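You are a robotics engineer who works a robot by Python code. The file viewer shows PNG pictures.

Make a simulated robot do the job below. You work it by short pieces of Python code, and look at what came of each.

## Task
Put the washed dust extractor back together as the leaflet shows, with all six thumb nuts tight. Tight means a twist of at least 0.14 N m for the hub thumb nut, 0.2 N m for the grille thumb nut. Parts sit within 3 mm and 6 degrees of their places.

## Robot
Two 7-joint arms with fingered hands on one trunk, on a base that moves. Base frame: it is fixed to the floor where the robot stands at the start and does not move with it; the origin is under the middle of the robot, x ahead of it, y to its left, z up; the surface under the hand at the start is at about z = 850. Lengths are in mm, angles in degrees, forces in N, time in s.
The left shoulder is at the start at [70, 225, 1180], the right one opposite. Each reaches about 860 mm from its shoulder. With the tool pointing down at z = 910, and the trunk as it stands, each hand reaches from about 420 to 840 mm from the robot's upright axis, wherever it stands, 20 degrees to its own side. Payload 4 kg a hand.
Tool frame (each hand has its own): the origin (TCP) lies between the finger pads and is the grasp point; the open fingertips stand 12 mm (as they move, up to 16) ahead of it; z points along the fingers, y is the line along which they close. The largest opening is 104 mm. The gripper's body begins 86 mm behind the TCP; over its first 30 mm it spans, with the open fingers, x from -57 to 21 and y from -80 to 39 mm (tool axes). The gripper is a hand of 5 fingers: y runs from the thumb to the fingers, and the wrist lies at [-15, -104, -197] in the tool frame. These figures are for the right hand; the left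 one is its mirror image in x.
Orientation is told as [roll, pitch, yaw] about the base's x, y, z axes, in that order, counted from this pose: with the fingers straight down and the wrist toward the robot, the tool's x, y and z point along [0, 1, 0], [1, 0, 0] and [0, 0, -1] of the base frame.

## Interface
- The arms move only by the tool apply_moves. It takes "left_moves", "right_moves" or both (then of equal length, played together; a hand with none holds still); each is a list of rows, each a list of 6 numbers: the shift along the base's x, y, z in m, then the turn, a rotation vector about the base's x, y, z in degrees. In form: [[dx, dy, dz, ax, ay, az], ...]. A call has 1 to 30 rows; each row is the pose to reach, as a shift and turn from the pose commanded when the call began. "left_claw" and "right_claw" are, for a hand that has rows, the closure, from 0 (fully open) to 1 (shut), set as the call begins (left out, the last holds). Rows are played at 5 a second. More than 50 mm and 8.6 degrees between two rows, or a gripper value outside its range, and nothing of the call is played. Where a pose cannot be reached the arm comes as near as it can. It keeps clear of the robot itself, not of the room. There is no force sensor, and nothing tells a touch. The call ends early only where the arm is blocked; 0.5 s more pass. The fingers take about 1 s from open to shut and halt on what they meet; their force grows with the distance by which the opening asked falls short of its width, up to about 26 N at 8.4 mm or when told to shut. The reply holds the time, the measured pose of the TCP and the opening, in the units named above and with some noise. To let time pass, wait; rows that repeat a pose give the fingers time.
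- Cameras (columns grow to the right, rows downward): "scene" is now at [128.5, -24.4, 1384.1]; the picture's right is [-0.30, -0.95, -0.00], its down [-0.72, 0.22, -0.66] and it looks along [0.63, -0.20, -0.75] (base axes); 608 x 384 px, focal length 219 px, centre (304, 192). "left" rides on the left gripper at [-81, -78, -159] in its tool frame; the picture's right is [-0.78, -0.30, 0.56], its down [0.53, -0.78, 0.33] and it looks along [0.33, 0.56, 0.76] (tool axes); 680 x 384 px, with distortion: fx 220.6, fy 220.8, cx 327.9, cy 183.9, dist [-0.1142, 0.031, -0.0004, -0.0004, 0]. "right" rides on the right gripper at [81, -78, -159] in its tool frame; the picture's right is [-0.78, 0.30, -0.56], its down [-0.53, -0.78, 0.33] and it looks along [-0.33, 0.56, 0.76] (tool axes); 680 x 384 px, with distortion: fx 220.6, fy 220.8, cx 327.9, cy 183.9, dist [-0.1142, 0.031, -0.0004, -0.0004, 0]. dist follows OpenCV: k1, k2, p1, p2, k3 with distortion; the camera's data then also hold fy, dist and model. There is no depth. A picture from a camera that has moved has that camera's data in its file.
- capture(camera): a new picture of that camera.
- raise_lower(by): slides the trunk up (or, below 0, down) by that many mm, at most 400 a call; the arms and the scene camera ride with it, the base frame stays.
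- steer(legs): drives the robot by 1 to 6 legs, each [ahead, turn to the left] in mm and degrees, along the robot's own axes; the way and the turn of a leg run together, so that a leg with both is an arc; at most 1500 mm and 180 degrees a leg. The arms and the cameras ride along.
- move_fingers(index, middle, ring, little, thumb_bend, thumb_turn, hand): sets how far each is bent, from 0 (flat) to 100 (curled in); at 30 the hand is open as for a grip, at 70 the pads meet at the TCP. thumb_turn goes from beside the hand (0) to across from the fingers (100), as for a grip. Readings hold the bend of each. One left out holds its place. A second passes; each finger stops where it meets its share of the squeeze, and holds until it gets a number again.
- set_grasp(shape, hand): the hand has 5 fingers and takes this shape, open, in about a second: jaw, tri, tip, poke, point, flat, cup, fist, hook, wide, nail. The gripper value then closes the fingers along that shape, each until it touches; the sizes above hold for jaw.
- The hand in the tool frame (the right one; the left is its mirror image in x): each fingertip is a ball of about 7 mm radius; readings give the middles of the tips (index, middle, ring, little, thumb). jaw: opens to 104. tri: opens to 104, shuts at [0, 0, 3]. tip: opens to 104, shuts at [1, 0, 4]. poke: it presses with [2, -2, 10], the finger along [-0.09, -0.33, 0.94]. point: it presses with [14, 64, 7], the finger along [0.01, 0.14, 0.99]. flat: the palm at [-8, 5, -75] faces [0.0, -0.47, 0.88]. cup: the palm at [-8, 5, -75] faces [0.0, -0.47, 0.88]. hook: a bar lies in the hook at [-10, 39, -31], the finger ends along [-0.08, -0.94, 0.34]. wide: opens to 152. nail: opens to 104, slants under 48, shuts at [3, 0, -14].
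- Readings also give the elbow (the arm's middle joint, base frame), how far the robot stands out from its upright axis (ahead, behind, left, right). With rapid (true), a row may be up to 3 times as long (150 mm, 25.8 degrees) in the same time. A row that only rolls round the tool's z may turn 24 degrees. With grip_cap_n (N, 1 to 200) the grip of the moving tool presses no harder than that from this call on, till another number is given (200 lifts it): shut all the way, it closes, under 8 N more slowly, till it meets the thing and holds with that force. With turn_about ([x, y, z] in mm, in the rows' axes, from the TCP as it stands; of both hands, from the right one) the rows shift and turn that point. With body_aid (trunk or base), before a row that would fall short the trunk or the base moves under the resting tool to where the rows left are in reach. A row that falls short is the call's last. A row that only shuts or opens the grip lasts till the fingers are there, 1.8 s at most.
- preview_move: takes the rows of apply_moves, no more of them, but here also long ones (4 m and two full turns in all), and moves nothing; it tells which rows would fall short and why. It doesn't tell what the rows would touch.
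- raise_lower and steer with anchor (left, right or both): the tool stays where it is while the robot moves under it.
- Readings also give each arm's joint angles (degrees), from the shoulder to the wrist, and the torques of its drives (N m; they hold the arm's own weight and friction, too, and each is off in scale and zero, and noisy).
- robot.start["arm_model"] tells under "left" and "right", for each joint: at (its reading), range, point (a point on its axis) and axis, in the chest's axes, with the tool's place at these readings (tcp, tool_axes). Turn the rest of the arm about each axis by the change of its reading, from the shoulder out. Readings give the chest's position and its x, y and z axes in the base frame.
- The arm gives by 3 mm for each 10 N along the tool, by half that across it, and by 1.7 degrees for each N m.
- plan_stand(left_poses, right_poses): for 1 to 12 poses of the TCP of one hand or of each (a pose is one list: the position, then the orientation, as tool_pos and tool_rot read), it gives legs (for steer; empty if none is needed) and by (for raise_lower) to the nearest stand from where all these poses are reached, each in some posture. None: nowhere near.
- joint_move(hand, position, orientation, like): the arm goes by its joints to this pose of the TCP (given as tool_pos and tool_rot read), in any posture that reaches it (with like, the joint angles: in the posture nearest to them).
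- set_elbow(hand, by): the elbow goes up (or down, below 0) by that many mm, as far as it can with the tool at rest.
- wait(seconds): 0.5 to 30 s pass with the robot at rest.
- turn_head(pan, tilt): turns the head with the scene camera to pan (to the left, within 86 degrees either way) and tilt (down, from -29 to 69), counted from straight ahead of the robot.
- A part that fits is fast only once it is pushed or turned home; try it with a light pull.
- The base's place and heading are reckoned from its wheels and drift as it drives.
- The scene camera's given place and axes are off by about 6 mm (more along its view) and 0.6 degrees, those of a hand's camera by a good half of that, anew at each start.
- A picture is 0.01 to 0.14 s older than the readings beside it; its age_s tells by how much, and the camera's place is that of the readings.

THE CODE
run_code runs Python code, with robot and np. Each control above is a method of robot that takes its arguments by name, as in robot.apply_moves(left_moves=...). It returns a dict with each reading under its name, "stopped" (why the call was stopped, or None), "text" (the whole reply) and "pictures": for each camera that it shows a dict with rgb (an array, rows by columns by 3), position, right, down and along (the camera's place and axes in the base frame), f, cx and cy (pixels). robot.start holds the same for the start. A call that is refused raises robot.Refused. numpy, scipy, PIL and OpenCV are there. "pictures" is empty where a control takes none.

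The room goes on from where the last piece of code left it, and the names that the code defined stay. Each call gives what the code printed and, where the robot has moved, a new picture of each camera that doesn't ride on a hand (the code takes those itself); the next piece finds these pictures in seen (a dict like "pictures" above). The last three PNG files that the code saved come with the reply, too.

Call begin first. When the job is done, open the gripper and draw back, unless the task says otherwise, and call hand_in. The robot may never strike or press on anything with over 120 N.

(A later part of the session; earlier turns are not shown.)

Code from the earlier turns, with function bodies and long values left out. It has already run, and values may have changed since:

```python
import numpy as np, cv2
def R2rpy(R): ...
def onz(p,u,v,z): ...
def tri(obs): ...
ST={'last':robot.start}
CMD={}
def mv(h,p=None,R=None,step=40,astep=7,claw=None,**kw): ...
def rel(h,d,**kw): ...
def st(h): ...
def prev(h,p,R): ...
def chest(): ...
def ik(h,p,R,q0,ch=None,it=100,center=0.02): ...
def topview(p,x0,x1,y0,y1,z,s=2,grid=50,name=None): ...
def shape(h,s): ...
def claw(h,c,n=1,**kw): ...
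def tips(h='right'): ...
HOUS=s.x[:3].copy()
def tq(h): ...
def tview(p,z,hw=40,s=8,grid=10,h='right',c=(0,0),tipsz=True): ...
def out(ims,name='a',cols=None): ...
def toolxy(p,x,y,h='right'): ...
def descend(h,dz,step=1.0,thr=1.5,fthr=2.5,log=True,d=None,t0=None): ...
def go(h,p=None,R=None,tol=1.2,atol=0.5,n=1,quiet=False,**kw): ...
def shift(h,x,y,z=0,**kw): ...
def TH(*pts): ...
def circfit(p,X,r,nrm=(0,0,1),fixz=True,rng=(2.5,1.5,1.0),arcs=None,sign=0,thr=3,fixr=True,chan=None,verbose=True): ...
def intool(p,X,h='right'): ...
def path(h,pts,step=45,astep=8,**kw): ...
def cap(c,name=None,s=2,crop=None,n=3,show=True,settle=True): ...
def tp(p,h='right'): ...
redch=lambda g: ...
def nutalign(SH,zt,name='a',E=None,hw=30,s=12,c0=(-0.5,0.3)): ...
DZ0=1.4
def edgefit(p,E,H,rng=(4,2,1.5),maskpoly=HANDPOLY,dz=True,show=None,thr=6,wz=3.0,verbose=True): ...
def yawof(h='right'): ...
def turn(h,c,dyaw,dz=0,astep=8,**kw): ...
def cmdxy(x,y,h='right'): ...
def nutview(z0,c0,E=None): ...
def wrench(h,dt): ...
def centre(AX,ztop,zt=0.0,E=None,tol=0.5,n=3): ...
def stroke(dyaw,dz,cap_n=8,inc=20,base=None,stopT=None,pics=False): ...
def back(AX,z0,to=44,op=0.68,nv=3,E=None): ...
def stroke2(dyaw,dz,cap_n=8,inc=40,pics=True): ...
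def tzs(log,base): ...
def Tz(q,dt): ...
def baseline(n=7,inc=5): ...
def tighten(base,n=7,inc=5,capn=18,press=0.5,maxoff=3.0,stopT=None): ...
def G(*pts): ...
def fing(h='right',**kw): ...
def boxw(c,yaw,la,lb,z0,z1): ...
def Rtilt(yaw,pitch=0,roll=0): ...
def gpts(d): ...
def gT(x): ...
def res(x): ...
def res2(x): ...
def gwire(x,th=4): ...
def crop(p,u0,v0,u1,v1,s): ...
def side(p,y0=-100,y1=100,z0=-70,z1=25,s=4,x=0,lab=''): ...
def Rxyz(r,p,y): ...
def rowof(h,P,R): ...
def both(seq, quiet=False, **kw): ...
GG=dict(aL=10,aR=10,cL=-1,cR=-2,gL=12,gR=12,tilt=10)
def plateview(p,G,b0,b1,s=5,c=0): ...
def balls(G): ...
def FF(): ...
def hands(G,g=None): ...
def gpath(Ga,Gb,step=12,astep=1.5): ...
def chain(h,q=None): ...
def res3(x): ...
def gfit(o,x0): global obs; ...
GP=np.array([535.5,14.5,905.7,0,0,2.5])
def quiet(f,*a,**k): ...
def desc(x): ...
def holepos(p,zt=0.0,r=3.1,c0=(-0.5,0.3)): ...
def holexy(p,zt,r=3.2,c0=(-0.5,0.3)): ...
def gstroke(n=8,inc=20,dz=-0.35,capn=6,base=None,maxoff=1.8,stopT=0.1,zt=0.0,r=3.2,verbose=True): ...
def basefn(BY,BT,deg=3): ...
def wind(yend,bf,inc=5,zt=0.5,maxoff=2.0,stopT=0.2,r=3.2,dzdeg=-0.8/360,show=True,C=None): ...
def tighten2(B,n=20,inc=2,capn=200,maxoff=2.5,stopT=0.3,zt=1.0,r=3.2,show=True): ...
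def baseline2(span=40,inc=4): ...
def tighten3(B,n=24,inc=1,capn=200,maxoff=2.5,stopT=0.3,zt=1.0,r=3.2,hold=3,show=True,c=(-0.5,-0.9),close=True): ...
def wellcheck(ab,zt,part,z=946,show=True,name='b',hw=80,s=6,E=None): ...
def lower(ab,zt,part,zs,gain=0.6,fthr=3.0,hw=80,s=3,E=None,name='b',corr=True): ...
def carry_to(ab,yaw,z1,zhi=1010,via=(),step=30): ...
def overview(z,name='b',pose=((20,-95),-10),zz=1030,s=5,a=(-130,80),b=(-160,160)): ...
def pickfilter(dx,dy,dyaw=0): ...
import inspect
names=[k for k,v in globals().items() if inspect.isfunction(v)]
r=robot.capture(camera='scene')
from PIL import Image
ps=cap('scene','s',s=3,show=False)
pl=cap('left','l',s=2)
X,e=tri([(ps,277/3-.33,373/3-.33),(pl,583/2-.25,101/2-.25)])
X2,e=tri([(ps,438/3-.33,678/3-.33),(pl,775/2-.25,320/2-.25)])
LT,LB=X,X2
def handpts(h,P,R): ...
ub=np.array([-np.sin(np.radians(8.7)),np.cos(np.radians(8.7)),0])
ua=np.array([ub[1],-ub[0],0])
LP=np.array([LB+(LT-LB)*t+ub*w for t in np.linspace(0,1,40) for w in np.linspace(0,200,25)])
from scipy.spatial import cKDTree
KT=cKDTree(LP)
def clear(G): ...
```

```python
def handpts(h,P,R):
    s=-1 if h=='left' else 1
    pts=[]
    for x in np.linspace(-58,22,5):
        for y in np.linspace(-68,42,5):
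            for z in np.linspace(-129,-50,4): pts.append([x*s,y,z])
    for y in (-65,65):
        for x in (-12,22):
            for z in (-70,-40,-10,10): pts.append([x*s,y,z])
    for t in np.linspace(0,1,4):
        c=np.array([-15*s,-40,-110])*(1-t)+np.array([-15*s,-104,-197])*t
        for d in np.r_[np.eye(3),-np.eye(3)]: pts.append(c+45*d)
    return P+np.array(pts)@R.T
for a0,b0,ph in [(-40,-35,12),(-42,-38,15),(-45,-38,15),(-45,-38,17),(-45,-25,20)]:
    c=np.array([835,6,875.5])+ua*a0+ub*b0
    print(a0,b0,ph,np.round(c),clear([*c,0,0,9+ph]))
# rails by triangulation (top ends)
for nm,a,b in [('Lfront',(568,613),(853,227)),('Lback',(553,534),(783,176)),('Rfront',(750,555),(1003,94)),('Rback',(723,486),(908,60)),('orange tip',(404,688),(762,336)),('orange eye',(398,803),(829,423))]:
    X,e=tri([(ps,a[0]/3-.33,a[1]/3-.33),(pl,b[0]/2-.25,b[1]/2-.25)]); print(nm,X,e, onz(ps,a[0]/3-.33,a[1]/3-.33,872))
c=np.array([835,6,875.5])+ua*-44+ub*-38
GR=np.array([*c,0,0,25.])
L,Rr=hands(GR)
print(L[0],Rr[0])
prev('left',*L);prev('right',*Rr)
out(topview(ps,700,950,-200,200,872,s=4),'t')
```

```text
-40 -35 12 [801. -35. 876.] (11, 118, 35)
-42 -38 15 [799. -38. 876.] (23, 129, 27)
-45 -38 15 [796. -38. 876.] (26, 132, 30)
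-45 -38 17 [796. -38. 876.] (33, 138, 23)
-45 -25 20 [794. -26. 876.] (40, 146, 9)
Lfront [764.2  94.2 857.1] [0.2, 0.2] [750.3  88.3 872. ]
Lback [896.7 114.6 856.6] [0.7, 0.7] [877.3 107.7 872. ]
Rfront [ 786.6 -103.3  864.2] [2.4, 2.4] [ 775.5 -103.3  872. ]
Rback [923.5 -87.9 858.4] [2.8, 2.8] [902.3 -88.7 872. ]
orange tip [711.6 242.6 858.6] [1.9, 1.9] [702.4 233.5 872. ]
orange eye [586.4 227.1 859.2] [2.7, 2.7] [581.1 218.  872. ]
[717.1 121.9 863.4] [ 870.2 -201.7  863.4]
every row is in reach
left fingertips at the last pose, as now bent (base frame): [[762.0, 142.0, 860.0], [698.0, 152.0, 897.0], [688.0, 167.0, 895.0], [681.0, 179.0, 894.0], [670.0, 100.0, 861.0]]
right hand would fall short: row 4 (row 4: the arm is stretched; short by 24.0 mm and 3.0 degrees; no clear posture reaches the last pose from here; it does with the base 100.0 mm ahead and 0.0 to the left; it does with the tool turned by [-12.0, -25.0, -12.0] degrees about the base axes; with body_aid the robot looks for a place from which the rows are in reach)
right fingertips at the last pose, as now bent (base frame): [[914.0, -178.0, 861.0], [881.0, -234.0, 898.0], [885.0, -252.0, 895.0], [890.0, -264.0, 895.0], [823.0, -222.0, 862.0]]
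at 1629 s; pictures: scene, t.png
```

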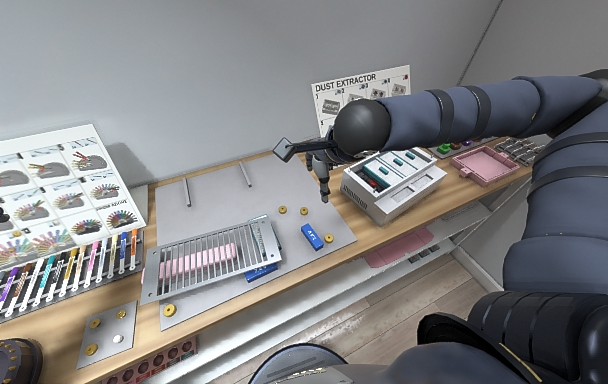

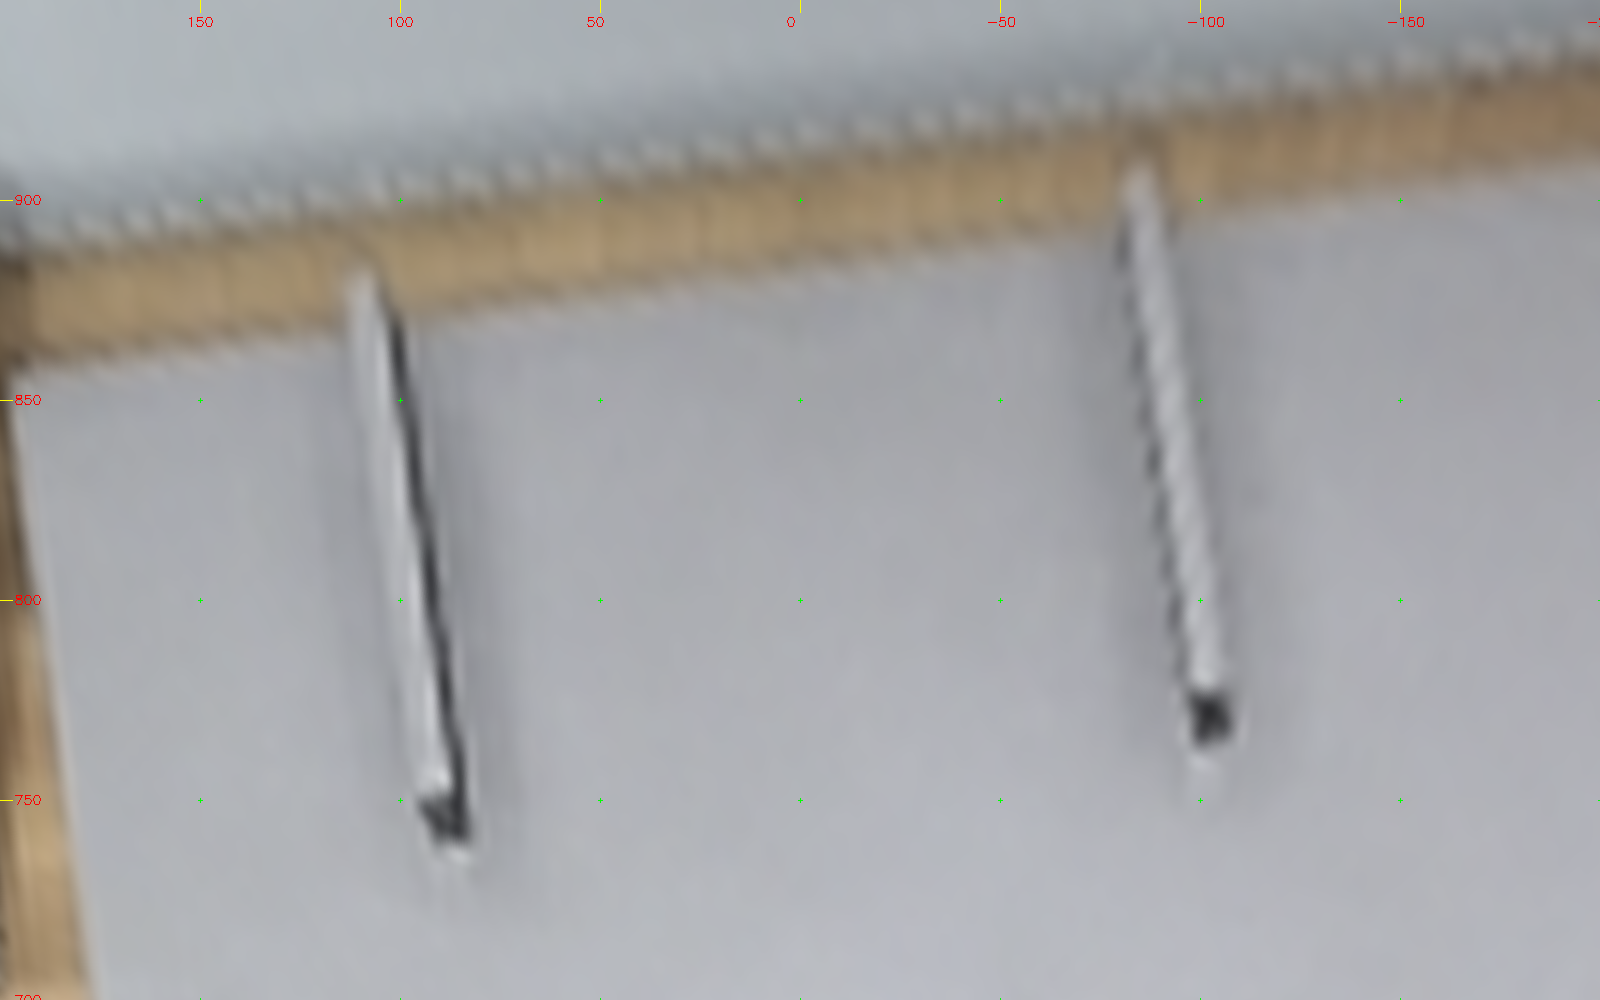

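```python
def pl_(P,R): return [*map(float,P),*map(float,R2rpy(R))]
def stand(Gs,g=None):
    L=[pl_(*hands(G,g)[0]) for G in Gs];Rr=[pl_(*hands(G,g)[1]) for G in Gs]
    r=robot.plan_stand(left_poses=L,right_poses=Rr);print(r['text']);return r
up=np.array([0,0,1.,0,0,0])
stand([GP,GP+40*up,GR+7*up,GR+50*up])
for ph in (18,21,23):
    G2=GR.copy();G2[5]=ph;G2[2]+=7
    print(ph);prev('right',*hands(G2)[1])
print({k:v for k,v in ST['last'].items() if k not in('pictures','text')})
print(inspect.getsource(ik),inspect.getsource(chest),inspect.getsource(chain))
for j in robot.start['arm_model']['right']['joints'] if 'joints' in robot.start['arm_model']['right'] else [robot.start['arm_model']['right']]: print(j)
```

```text
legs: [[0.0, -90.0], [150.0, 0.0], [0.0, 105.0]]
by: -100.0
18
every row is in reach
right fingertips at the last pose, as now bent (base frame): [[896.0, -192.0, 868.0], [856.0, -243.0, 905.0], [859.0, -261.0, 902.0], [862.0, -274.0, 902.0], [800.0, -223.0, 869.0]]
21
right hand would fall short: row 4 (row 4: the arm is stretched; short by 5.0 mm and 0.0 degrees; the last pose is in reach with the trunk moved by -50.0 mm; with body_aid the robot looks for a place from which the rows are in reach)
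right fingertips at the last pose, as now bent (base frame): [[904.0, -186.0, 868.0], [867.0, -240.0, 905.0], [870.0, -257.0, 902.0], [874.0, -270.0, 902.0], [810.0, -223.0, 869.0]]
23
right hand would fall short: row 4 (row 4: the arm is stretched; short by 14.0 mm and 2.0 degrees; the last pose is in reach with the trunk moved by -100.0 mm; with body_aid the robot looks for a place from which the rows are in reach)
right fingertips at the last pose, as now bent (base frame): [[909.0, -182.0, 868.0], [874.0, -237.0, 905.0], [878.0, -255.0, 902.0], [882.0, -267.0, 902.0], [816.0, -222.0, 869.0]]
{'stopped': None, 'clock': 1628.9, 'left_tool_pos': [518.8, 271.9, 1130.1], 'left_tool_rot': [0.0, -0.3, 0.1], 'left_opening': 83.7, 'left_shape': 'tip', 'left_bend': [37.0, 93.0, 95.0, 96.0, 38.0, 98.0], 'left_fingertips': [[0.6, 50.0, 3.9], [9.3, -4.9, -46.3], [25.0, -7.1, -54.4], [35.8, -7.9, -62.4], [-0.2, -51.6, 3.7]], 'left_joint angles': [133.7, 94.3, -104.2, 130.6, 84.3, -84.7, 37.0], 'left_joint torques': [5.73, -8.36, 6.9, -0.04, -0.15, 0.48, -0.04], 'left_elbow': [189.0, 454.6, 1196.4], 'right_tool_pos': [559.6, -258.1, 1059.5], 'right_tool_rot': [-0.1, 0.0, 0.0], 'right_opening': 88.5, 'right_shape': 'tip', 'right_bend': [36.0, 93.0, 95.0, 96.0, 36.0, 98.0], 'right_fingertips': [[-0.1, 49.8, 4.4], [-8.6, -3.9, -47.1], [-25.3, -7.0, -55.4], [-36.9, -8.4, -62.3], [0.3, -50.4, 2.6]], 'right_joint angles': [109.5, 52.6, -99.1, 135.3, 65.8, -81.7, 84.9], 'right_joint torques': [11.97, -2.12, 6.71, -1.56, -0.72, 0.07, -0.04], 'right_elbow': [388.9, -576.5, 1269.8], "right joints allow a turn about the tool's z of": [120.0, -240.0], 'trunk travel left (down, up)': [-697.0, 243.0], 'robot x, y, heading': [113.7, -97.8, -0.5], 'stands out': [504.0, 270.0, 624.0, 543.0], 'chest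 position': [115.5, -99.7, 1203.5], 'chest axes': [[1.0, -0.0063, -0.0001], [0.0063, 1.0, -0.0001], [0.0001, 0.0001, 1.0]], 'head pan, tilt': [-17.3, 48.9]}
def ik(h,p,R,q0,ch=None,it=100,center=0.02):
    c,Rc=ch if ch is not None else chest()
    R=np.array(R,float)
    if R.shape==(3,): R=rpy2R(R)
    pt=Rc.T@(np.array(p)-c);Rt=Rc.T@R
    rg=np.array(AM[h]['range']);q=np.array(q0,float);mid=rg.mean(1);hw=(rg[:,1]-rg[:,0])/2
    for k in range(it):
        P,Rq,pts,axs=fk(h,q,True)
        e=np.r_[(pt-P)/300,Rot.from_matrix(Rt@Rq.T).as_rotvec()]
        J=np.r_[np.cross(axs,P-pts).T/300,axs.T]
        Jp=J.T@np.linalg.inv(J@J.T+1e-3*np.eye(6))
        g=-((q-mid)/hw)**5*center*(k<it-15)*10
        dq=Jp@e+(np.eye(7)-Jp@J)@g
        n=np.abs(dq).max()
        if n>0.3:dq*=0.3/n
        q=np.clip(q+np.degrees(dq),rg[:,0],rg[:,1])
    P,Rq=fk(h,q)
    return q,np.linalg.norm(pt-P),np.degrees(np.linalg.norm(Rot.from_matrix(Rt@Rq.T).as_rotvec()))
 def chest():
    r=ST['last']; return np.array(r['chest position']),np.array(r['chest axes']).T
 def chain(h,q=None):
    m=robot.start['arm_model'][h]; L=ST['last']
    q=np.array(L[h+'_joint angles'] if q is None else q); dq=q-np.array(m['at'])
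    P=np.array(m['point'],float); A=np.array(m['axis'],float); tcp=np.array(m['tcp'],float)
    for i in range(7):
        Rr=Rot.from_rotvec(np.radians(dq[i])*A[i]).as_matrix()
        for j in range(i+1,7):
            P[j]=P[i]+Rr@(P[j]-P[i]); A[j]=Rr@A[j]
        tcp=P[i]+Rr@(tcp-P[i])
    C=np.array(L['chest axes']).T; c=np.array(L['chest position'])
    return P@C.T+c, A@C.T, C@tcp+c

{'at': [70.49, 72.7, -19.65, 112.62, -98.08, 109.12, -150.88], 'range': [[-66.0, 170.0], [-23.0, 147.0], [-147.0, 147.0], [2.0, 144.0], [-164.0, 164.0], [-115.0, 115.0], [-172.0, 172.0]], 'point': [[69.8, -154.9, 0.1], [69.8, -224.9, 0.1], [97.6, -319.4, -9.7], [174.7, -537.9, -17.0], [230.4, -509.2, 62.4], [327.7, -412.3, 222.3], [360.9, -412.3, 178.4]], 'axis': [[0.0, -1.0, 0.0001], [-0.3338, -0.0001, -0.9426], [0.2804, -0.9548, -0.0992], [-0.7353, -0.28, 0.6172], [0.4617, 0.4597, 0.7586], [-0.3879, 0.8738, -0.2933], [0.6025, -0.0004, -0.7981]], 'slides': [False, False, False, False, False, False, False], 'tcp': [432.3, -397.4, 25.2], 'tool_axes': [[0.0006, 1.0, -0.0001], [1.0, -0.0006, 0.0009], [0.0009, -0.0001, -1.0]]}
at 1629 s; pictures: scene
```

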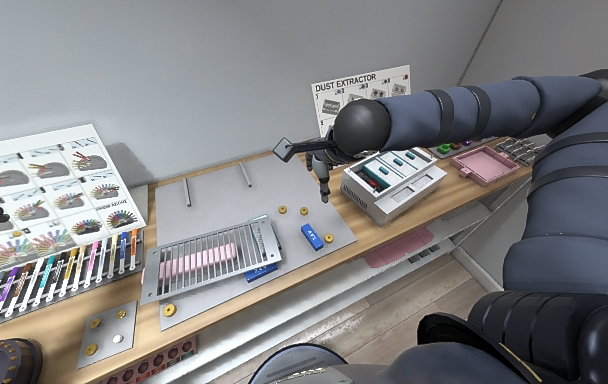

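```python
shape('right','tri'); claw('right',0.62,3)
go('right',[651.7,-186.5,915],[0,0,0])
p=cap('right','r',s=2)
def findnut(p,c,z=872.4,r=12.6,rh=3.0,show=True):
    x=circfit(p,[c[0],c[1],z],rh,rng=(4,2.5,1.5,1),sign=1,verbose=True,chan=lambda g:g[...,0])
    return x
out([tview(p,872.4,hw=30,s=14)],'a')
```

```text
right t 1634.5 pos [ 651.6 -185.7  914.6] rot [-0.1 -0.2  0. ] err [-0.1  0.8 -0.4] aerr [-0.1 -0.2 -0. ] open 39.0 q [  91.   32. -108.  111.   46.  -70.   92.]
at 1635 s; pictures: scene, r.png, a.png
```

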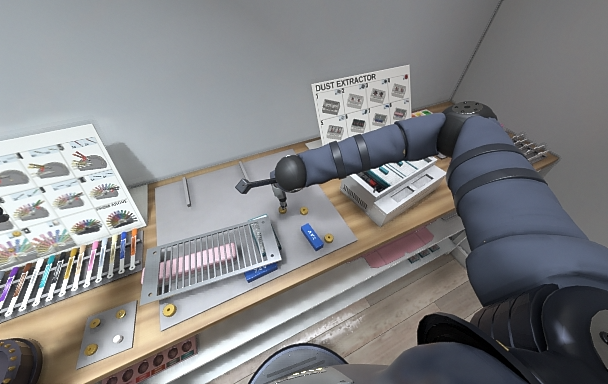

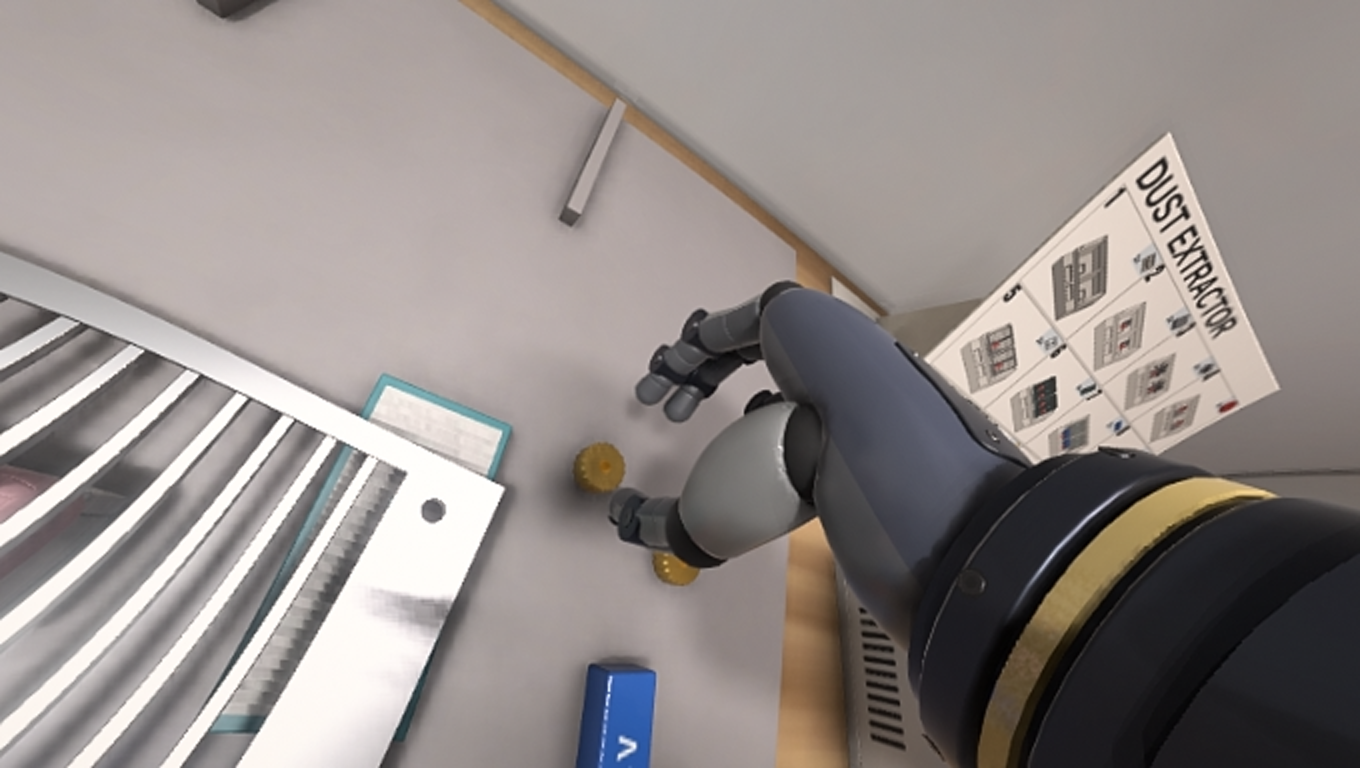

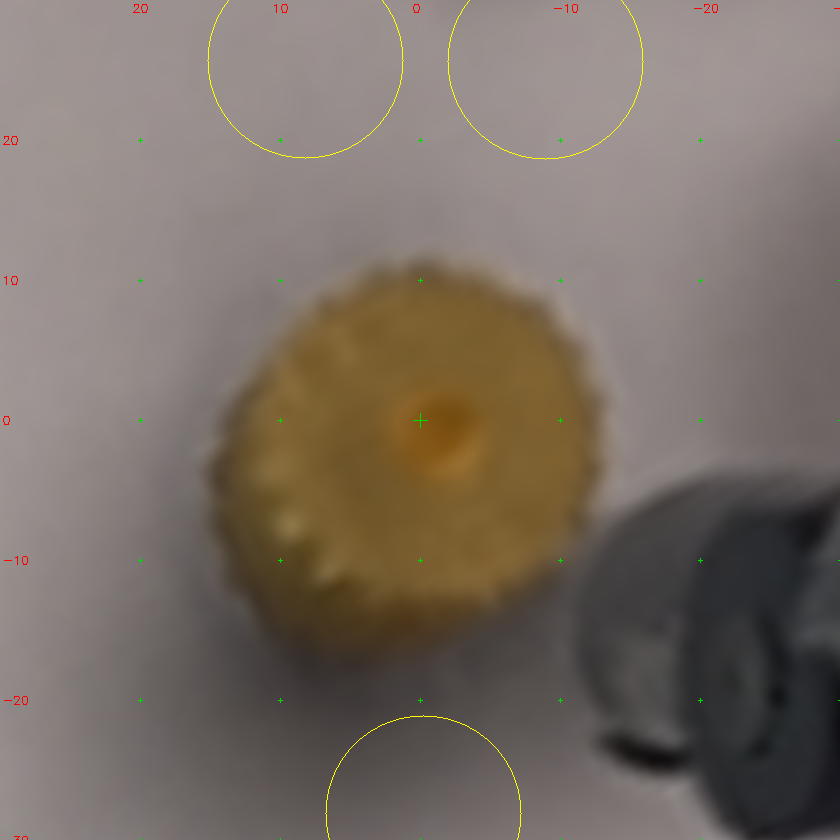

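```python
def brass(p,z,c0=(-0.5,0.3),r=12.2,fixr=True,verbose=False,rng=(3,2,1.2)):
    X=np.r_[np.array(toolxy(p,*c0))[:2],z]
    d=X[:2]-np.array(p['position'])[:2];a=np.degrees(np.arctan2(d[1],d[0]))
    x=circfit(p,X,r,rng=rng,arcs=[(a-85,a+86)],sign=1,fixr=fixr,verbose=verbose,chan=lambda g:g[...,2]-0.6*g[...,0])
    return x
x=brass(p,872.4,(-1,-1),fixr=False,verbose=True);print(intool(p,x))
x=brass(p,872.4,(-1,-1),verbose=True);t=intool(p,x);print(t)
shift('right',t[0]+0.5,t[1]+0.3,880-tp(p)[2],step=15)
p=cap('right');x=brass(p,872.4,verbose=True);t=intool(p,x);print(t)
shift('right',t[0]+0.5,t[1]+0.3,873.5-tp(p)[2],step=5,quiet=True)
descend('right',4,step=0.7,thr=4,fthr=1.6,log=True)
p=cap('right');x=brass(p,872.4,verbose=True);t=intool(p,x);print(t)
out([tview(p,872.4,hw=30,s=14)],'a')
```

```text
circle [650.13, -186.05, 872.4, 12.4] n 35 med 0.09
[ -0.5  -1.5 -42.4]
circle [650.29, -186.26, 872.4, 12.2] n 35 med 0.1
[ -0.7  -1.3 -42.4]
right t 1636.0 pos [ 651.2 -186.5  881.2] rot [-0.1 -0.3  0. ] err [0.5 0.2 1. ] aerr [-0.1 -0.3 -0. ] open 39.0 q [  89.   32. -111.  110.   41.  -68.   94.]
circle [651.77, -187.2, 872.4, 12.2] n 34 med 0.17
[-0.6  1.  -9.3]
p [ 651.9 -187.1  873.3] e [0.1 0.  0.6] F [ 1.1  0.5 -1.5] op 39.0
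p [ 651.1 -186.8  872.4] e [-0.7  0.3  0.4] F [ 1.7  0.9 -1.9] op 39.0
p [ 652.3 -187.9  871.6] e [ 0.5 -0.8  0.3] F [ 0.3  0.3 -0.2] op 39.0
p [ 651.6 -188.3  870.9] e [-0.2 -1.2  0.3] F [ 0.1 -0.2  0.5] op 39.0
p [ 652.2 -187.7  870.3] e [ 0.4 -0.6  0.4] F [-0.  -0.4  1.3] op 39.0
p [ 652.1 -187.7  870.3] e [ 0.3 -0.6  1.1] F [ 0.1 -0.   1. ] op 39.2
circle [651.57, -186.87, 872.4, 12.2] n 35 med 0.2
[ 0.8 -0.2  2.1]
at 1640 s; pictures: scene, a.png
```

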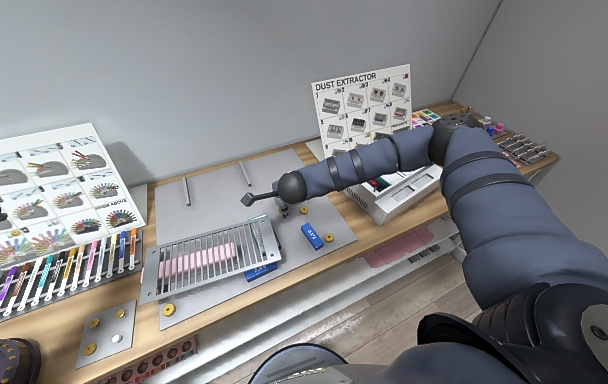

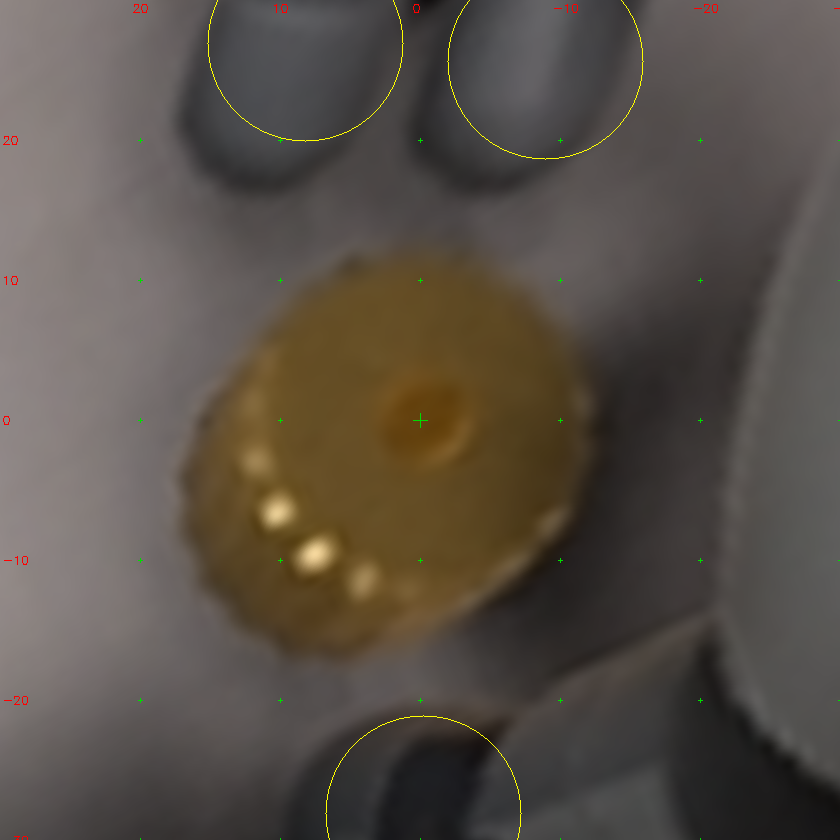

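```python
rel('right',[0,0,1.0],quiet=True)
claw('right',1.0,5,grip_cap_n=4);tips()
z0=CMD['right'][0][2]
rel('right',[0,0,6],step=3,quiet=True);rel('right',[0,0,24],step=8)
p=cap('right');tips()
x=brass(p,tp(p)[2]+2,verbose=True);print(intool(p,x))
out([tview(p,tp(p)[2]+2,hw=30,s=14)],'a');print(z0)
```

```text
tri open 19.0 bend [64.0, 64.0, 99.0, 99.0, 61.0, 100.0] tips [[8.6, 13.9, 4.4], [-8.6, 14.1, 3.8], [-24.3, -5.9, -61.1], [-36.4, -7.1, -66.0], [0.5, -18.9, 3.4]]
right t 1644.9 pos [ 652.1 -188.2  901.6] rot [-0.1 -0.3  0. ] err [ 0.1 -1.3  2.8] aerr [-0.1 -0.3 -0. ] open 19.0 q [  90.   33. -109.  111.   44.  -70.   92.]
tri open 19.0 bend [64.0, 64.0, 99.0, 99.0, 61.0, 100.0] tips [[8.6, 13.9, 4.4], [-8.6, 14.1, 3.8], [-24.3, -5.9, -61.1], [-36.4, -7.1, -66.0], [0.5, -18.9, 3.4]]
circle [651.68, -187.3, 903.26, 12.2] n 34 med 0.21
[ 0.5 -0.8  2. ]
868.7896114014707
at 1645 s; pictures: scene, a.png
```

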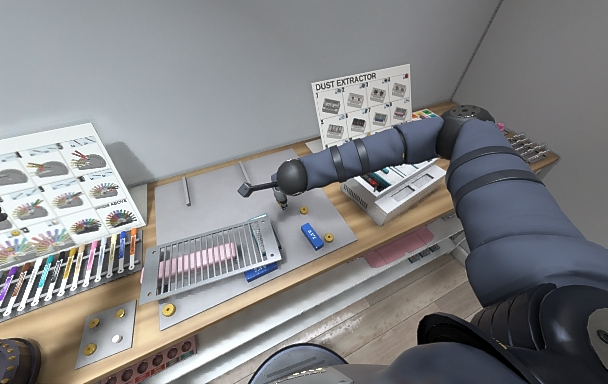

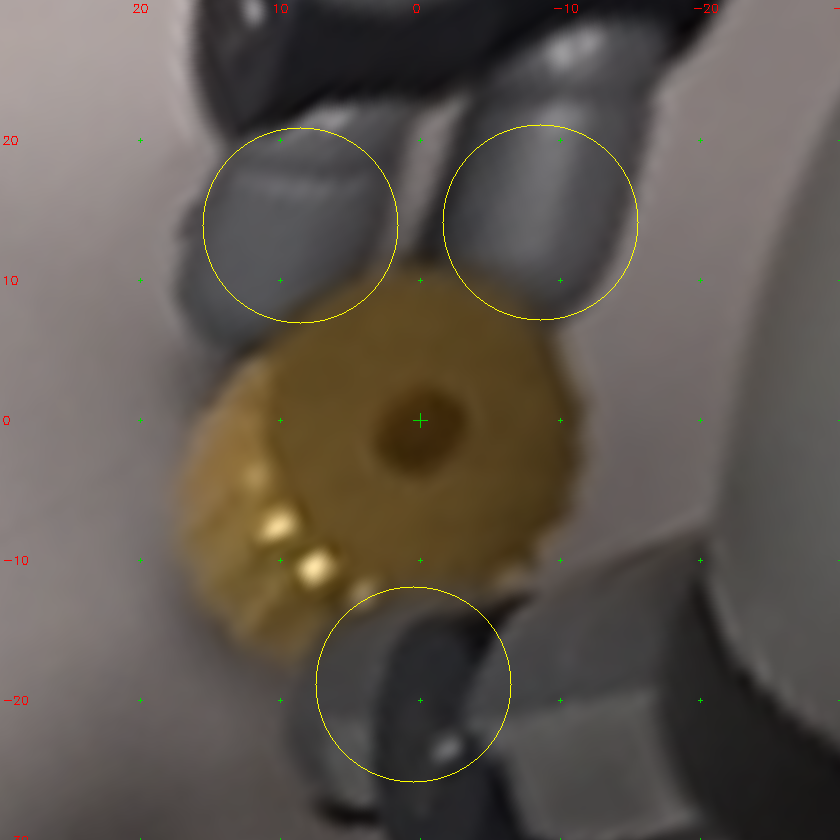

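```python
def putnut(xy,yaw=0):
    mv('right',[xy[0],xy[1],CMD['right'][0][2]],Rtilt(yaw),step=25,quiet=True)
    go('right',[xy[0],xy[1],880],quiet=True)
    p=cap('right',n=2);rel('right',[0,0,874-tp(p)[2]],step=3,quiet=True)
    descend('right',3,step=0.7,thr=4,fthr=1.6,log=False);st('right')
    claw('right',0.62,3);rel('right',[0,0,6],step=3,quiet=True);rel('right',[0,0,35],step=15,quiet=True)
    p=cap('right');x=brass(p,872.4,verbose=True);return p,x
def overnut(xy,yaw=0,z=872.4):
    go('right',[xy[0],xy[1],915],Rtilt(yaw),quiet=True)
    p=cap('right');x=brass(p,z,rng=(4,3,2,1.2),verbose=True);t=intool(p,x);print(t)
    return p,t
p1,x1=putnut((691.6,-17.8))
p,t=overnut((626.9,-249.4))
out([tview(p1,872.4,hw=30,s=10),tview(p,872.4,hw=30,s=10)],'a')
```

```text
right t 1651.9 pos [692.9 -17.9 872.3] rot [-0.1 -0.2  0. ] err [ 1.3 -0.1  2.5] aerr [-0.1 -0.2 -0. ] open 18.8 q [  85.    2. -106.   80.   48.  -70.   92.]
circle [689.98, -16.44, 872.4, 12.2] n 34 med 0.21
circle [626.21, -249.76, 872.4, 12.2] n 35 med 0.08
[ -0.5  -0.7 -43.2]
at 1659 s; pictures: scene, a.png
```

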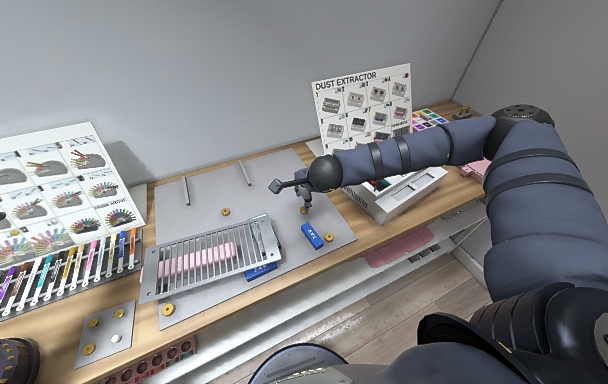

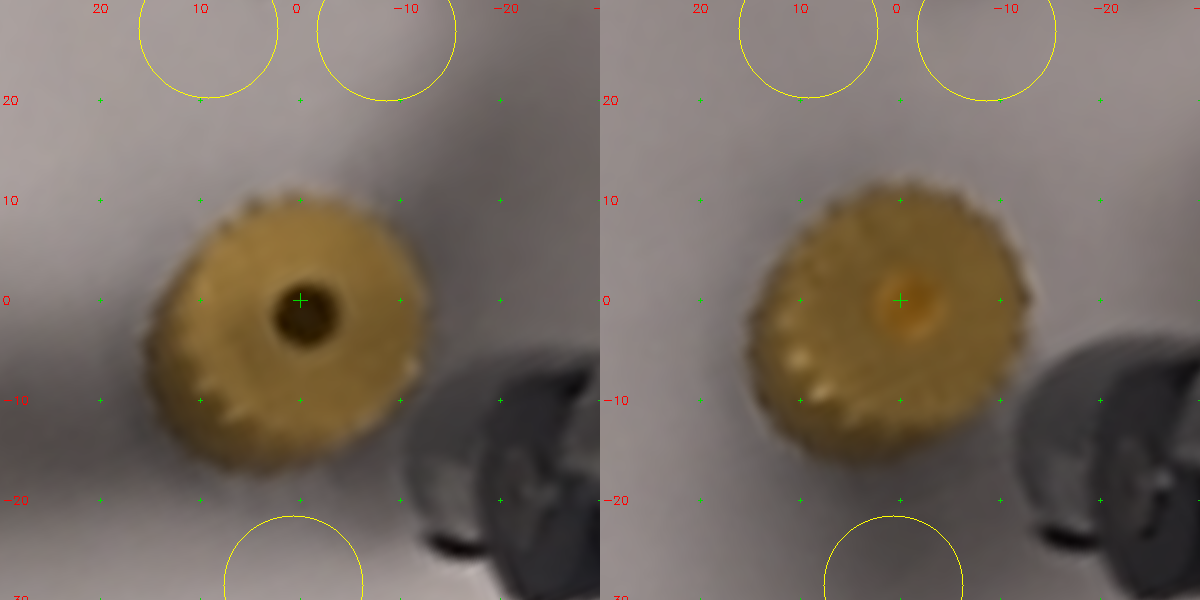

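```python
def picknut(t,z=872.4):
    p=cap('right',n=1,settle=False)
    shift('right',t[0]+0.3,t[1]+0.3,880-tp(p)[2],step=15,quiet=True)
    p=cap('right');x=brass(p,z);t=intool(p,x);print(t)
    shift('right',t[0]+0.3,t[1]+0.3,873.5-tp(p)[2],step=5,quiet=True)
    descend('right',4,step=0.7,thr=4,fthr=1.6,log=False);st('right')
    rel('right',[0,0,1.0],quiet=True)
    claw('right',1.0,5,grip_cap_n=4);tips()
    rel('right',[0,0,6],step=3,quiet=True);rel('right',[0,0,24],step=8,quiet=True)
    p=cap('right');tips()
    x=brass(p,tp(p)[2]+2,verbose=True);print(intool(p,x));return p
p=picknut(t)
ims=[tview(p,tp(p)[2]+2,hw=30,s=10)]
if 16<ST['last']['right_opening']<23:
    p2,x2=putnut((721.4,-205.4));ims.append(tview(p2,872.4,hw=30,s=10))
out(ims,'a')
```

```text
[ 0.1 -1.1 -7.4]
contact at [ 627.  -249.   869.9] F [0.2 0.1 2.2] e [-0.8  1.8  1.2]
right t 1664.4 pos [ 627.  -249.   869.9] rot [-0.1 -0.3  0. ] err [1.3 0.2 0.9] aerr [-0.1 -0.3 -0. ] open 39.5 q [  87.   43. -112.  117.   36.  -66.   92.]
tri open 16.3 bend [65.0, 65.0, 97.0, 98.0, 62.0, 100.0] tips [[9.4, 13.1, 4.1], [-7.6, 14.1, 4.2], [-23.8, -7.5, -58.5], [-35.6, -8.0, -64.3], [-0.7, -18.6, 3.2]]
tri open 14.9 bend [65.0, 65.0, 100.0, 100.0, 62.0, 100.0] tips [[9.3, 12.2, 5.3], [-8.2, 13.0, 3.4], [-24.1, -5.5, -61.0], [-36.8, -6.8, -67.9], [-0.7, -18.6, 3.2]]
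circle [624.01, -249.46, 902.94, 12.2] n 35 med 0.21
[-0.  -1.7  2. ]
at 1669 s; pictures: scene, a.png
```

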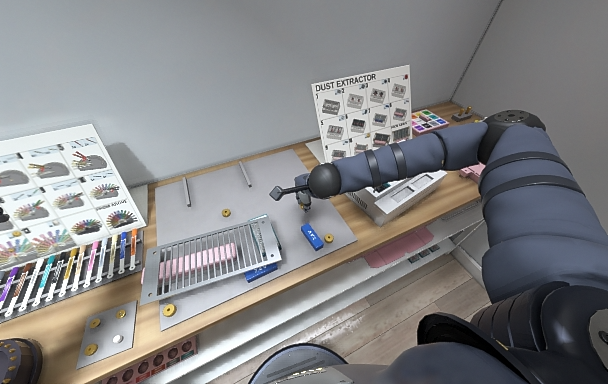

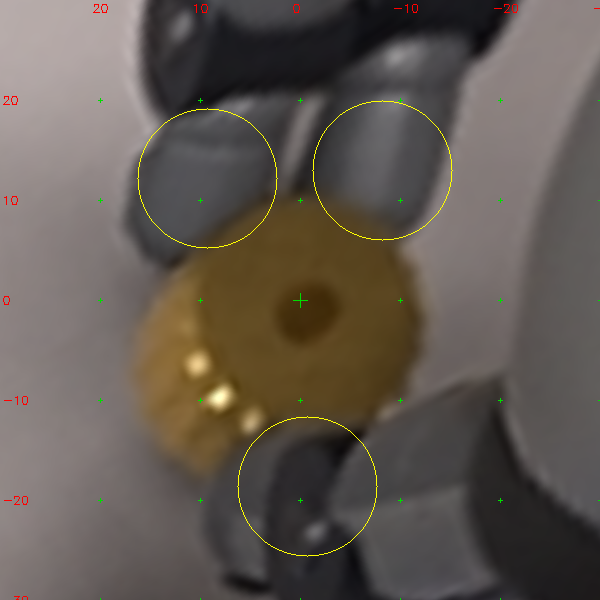

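```python
p2,x2=putnut((721.4,-205.4))
mv('right',[720,-180,940],quiet=True)
pr=cap('right','r',s=2)
out(topview(pr,640,930,-260,40,872,s=4,grid=20),'a')
GN=np.array([748,-107,875.9,0,0,9.])
for G_ in (GN+7*up,GN+60*up):
    prev('left',*hands(G_)[0]);prev('right',*hands(G_)[1])
print(clear(GN))
```

```text
right t 1674.1 pos [ 721.4 -206.   871.9] rot [-0.1 -0.2  0. ] err [ 0.  -0.6 -0.3] aerr [-0.1 -0.2 -0. ] open 13.2 q [  86.   30. -109.   94.   45.  -59.   83.]
circle [721.11, -206.09, 872.4, 12.2] n 35 med 0.08
every row is in reach
left fingertips at the last pose, as now bent (base frame): [[764.0, 76.0, 868.0], [705.0, 103.0, 905.0], [699.0, 120.0, 902.0], [696.0, 133.0, 901.0], [664.0, 61.0, 869.0]]
every row is in reach
right fingertips at the last pose, as now bent (base frame): [[798.0, -271.0, 873.0], [802.0, -285.0, 863.0], [775.0, -337.0, 902.0], [776.0, -350.0, 901.0], [746.0, -287.0, 869.0]]
every row is in reach
left fingertips at the last pose, as now bent (base frame): [[764.0, 76.0, 921.0], [705.0, 103.0, 958.0], [699.0, 120.0, 955.0], [696.0, 133.0, 954.0], [664.0, 61.0, 922.0]]
every row is in reach
right fingertips at the last pose, as now bent (base frame): [[798.0, -271.0, 926.0], [802.0, -285.0, 916.0], [775.0, -337.0, 955.0], [776.0, -350.0, 954.0], [746.0, -287.0, 922.0]]
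(56, 148, 144)
at 1679 s; pictures: scene, r.png, a.png
```

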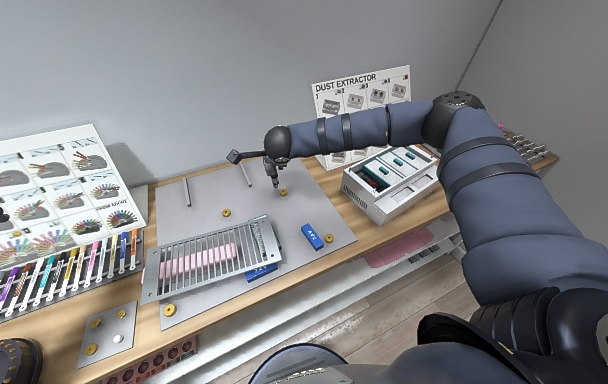

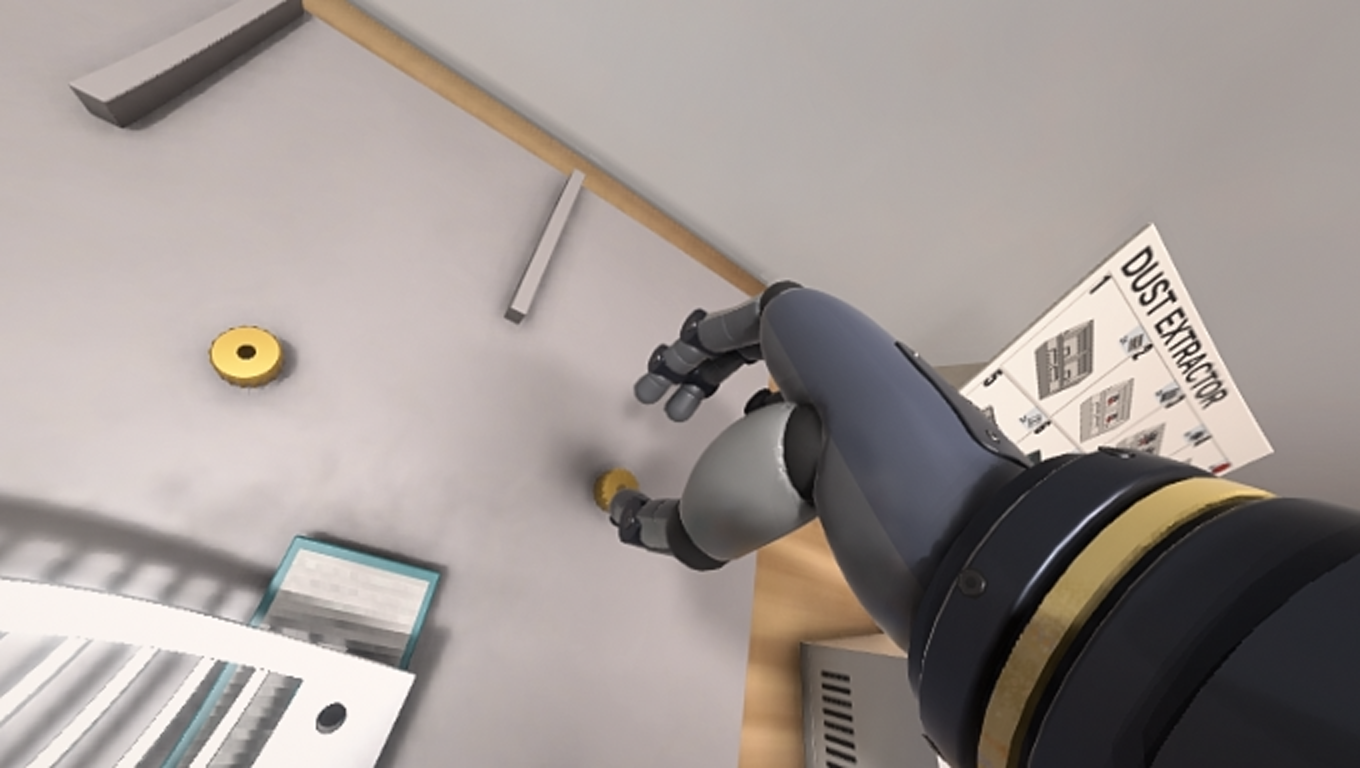

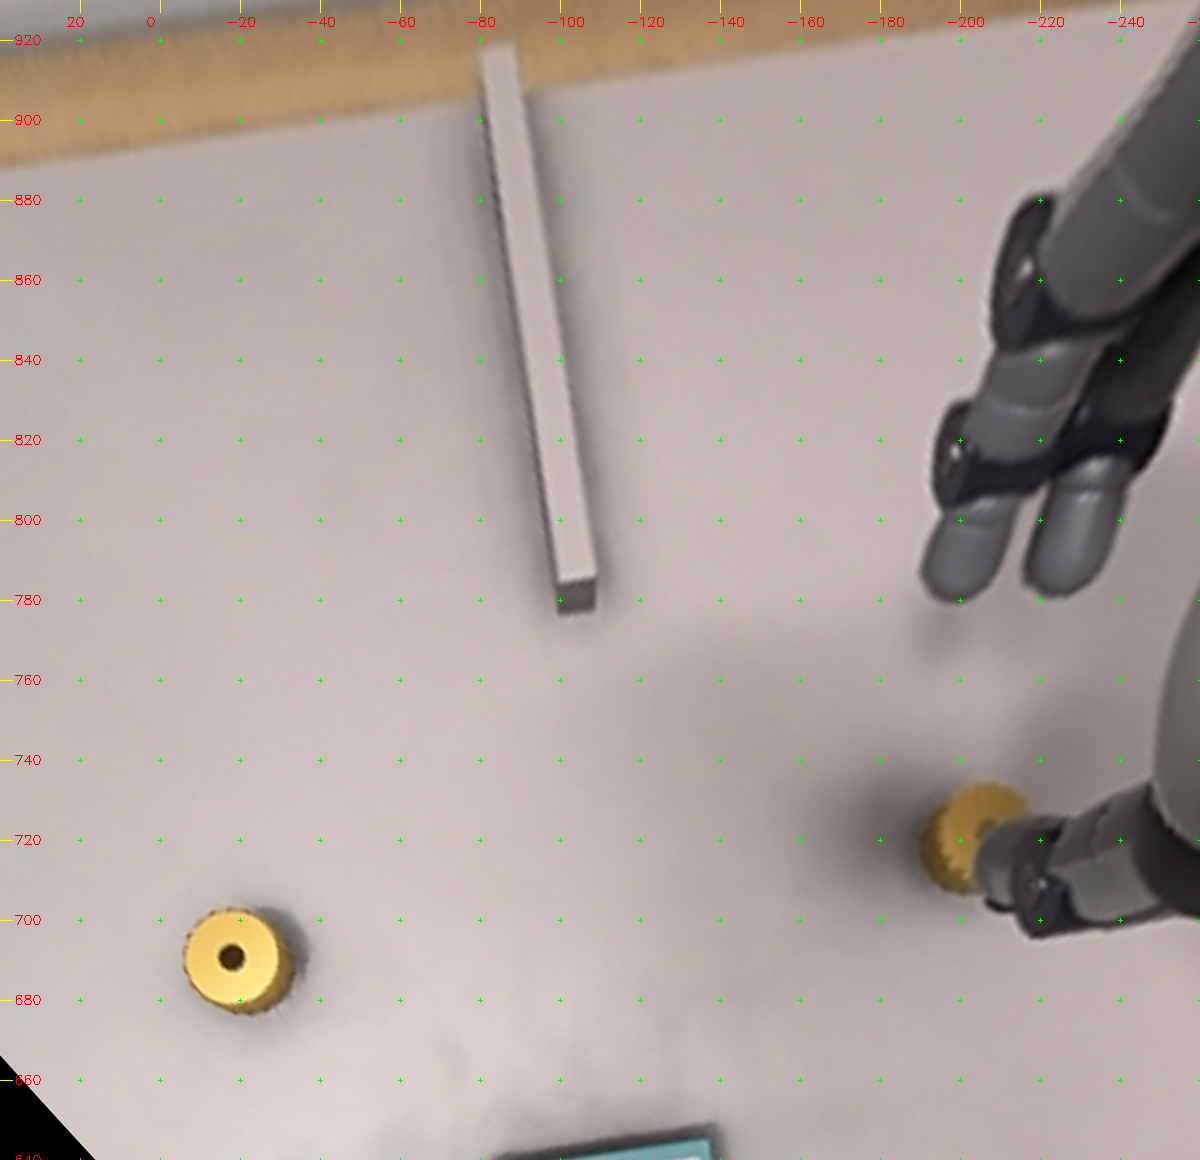

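```python
rel('right',[0,0,50],quiet=True)
shape('right','tip');claw('right',0.18,4,grip_cap_n=200)
GG.update(gL=12,gR=12,cL=45,cR=45)
L,Rr=hands(GP)
mv('right',Rr[0]+[0,0,20],Rr[1],step=25,astep=6);mv('left',L[0]+[0,0,40],L[1],step=25,astep=6)
GG.update(cL=18,cR=18)
L,Rr=hands(GP)
go('right',*Rr,step=12);go('left',*L,step=12)
pr=cap('right');pl=cap('left')
balls(GP)
out([plateview(pl,GP,90,200),plateview(pr,GP,-200,-90)],'a')
```

```text
right t 1685.0 pos [ 541.  -161.3  973.4] rot [35.  -0.2  2.4] err [ 0.8  1.2 -0.2] aerr [ 0.  -0.2 -0.1] open 83.1 q [ 83.  57. -99. 138.  34. -50. 109.]
left t 1686.8 pos [520.8 191.  994.1] rot [-34.6   0.1   2.8] err [-2.  -0.1  0.5] aerr [0.4 0.1 0.3] open 83.7 q [ 120.  105. -126.  132.   84.  -41.   42.]
right t 1689.0 pos [ 540.3 -163.6  926.1] rot [35.  -0.1  2.4] err [ 0.1 -1.1 -0.5] aerr [ 0.  -0.1 -0.1] open 83.1 q [  74.   56. -100.  134.   24.  -47.  111.]
left t 1691.7 pos [523.1 193.5 928.3] rot [-35.1  -0.3   2.8] err [0.3 2.4 1.7] aerr [-0.1 -0.3  0.3] open 83.7 q [ 107.  100. -132.  128.   77.  -23.   43.]
left [[45.5, 177.9, 19.1], [-56.1, 176.8, 19.2]] tool x [0.6, -0.2]
right [[47.7, -174.3, 15.7], [-53.4, -175.0, 16.3]] tool x [-0.1, -0.4]
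at 1693 s; pictures: scene, a.png
```

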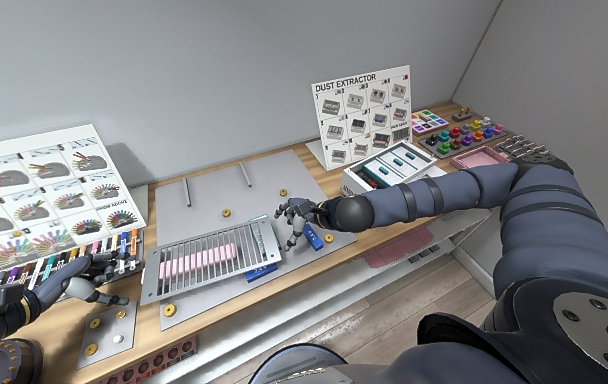

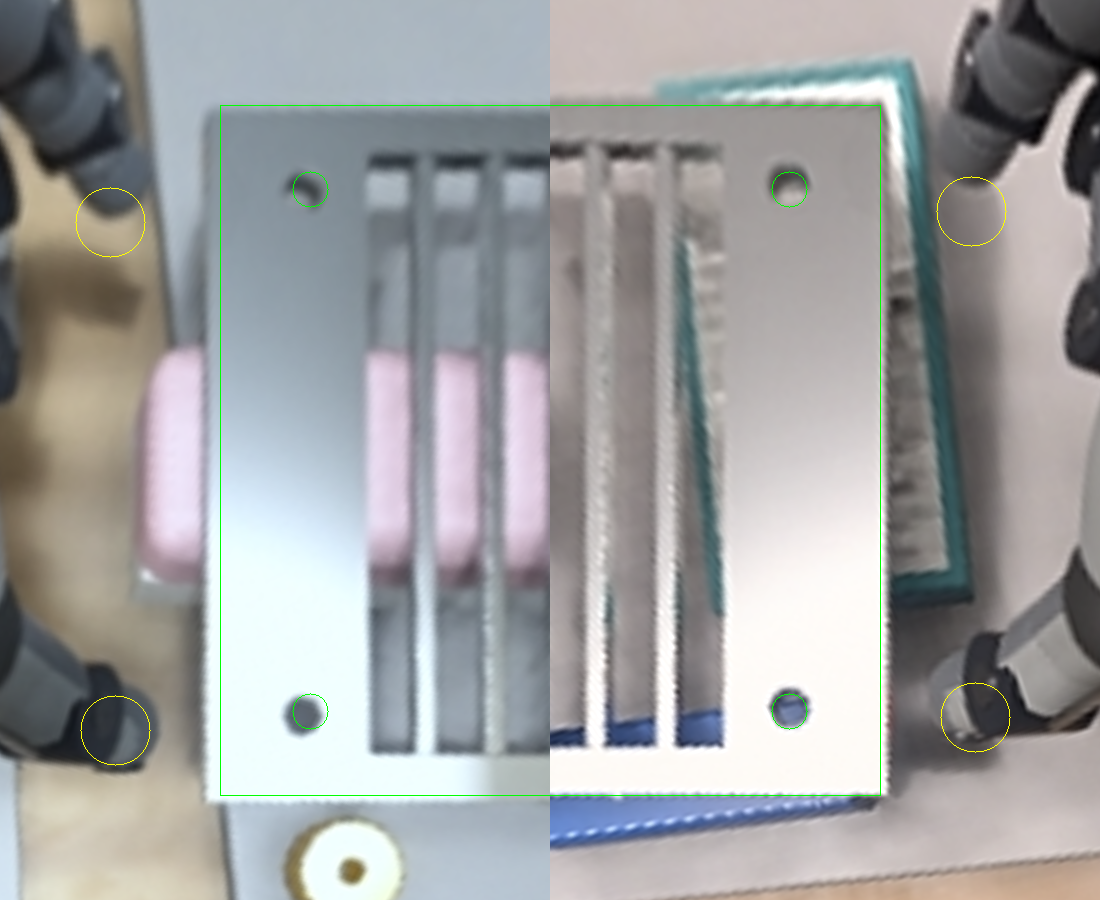

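```python
def gseq(G,steps,**kw):
    # change GG entries linearly over 'steps' rows
    g0=dict(GG);seq=[]
    for i in range(1,steps+1):
        g=dict(g0)
        for k,v in kw.items(): g[k]=g0[k]+(v-g0[k])*i/steps
        seq.append(hands(G,g))
    GG.update(kw);return seq
both(gseq(GP,6,cL=-15,cR=-15,gL=9,gR=9),quiet=True)
L,Rr=hands(GP);go('right',*Rr,quiet=True);go('left',*L,quiet=True)
balls(GP);T0={h:np.array(tq(h)) for h in ('left','right')}
both(gseq(GP,8,gL=-8.5,gR=-8.5),quiet=True);balls(GP);print(FF())
G1=GP+25*up
both(gpath(GP,G1,step=4),quiet=True);print(FF())
pr=cap('right');pl=cap('left');balls(G1)
out([plateview(pl,G1,90,200),plateview(pr,G1,-200,-90)],'a')
```

```text
left [[43.7, 173.2, -16.0], [-57.9, 172.1, -15.9]] tool x [0.6, -0.2]
right [[47.4, -170.7, -16.2], [-53.7, -171.4, -15.6]] tool x [-0.1, -0.4]
left [[45.4, 156.0, -15.2], [-55.5, 155.4, -14.9]] tool x [0.6, 0.3]
right [[47.3, -155.3, -16.6], [-54.7, -154.5, -16.1]] tool x [-1.7, -1.4]
{'left': array([-2.7,  4.9,  2.3]), 'right': array([-0. , -4.2, -0.6])}
{'left': array([ 0.4,  1.8, -1.3]), 'right': array([-0.4, -2.8, -1.1])}
left [[39.5, 158.9, -16.4], [-49.8, 156.9, -16.0]] tool x [1.2, -0.2]
right [[47.9, -153.1, -15.5], [-51.9, -153.8, -14.4]] tool x [0.5, 0.1]
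at 1702 s; pictures: scene, a.png
```

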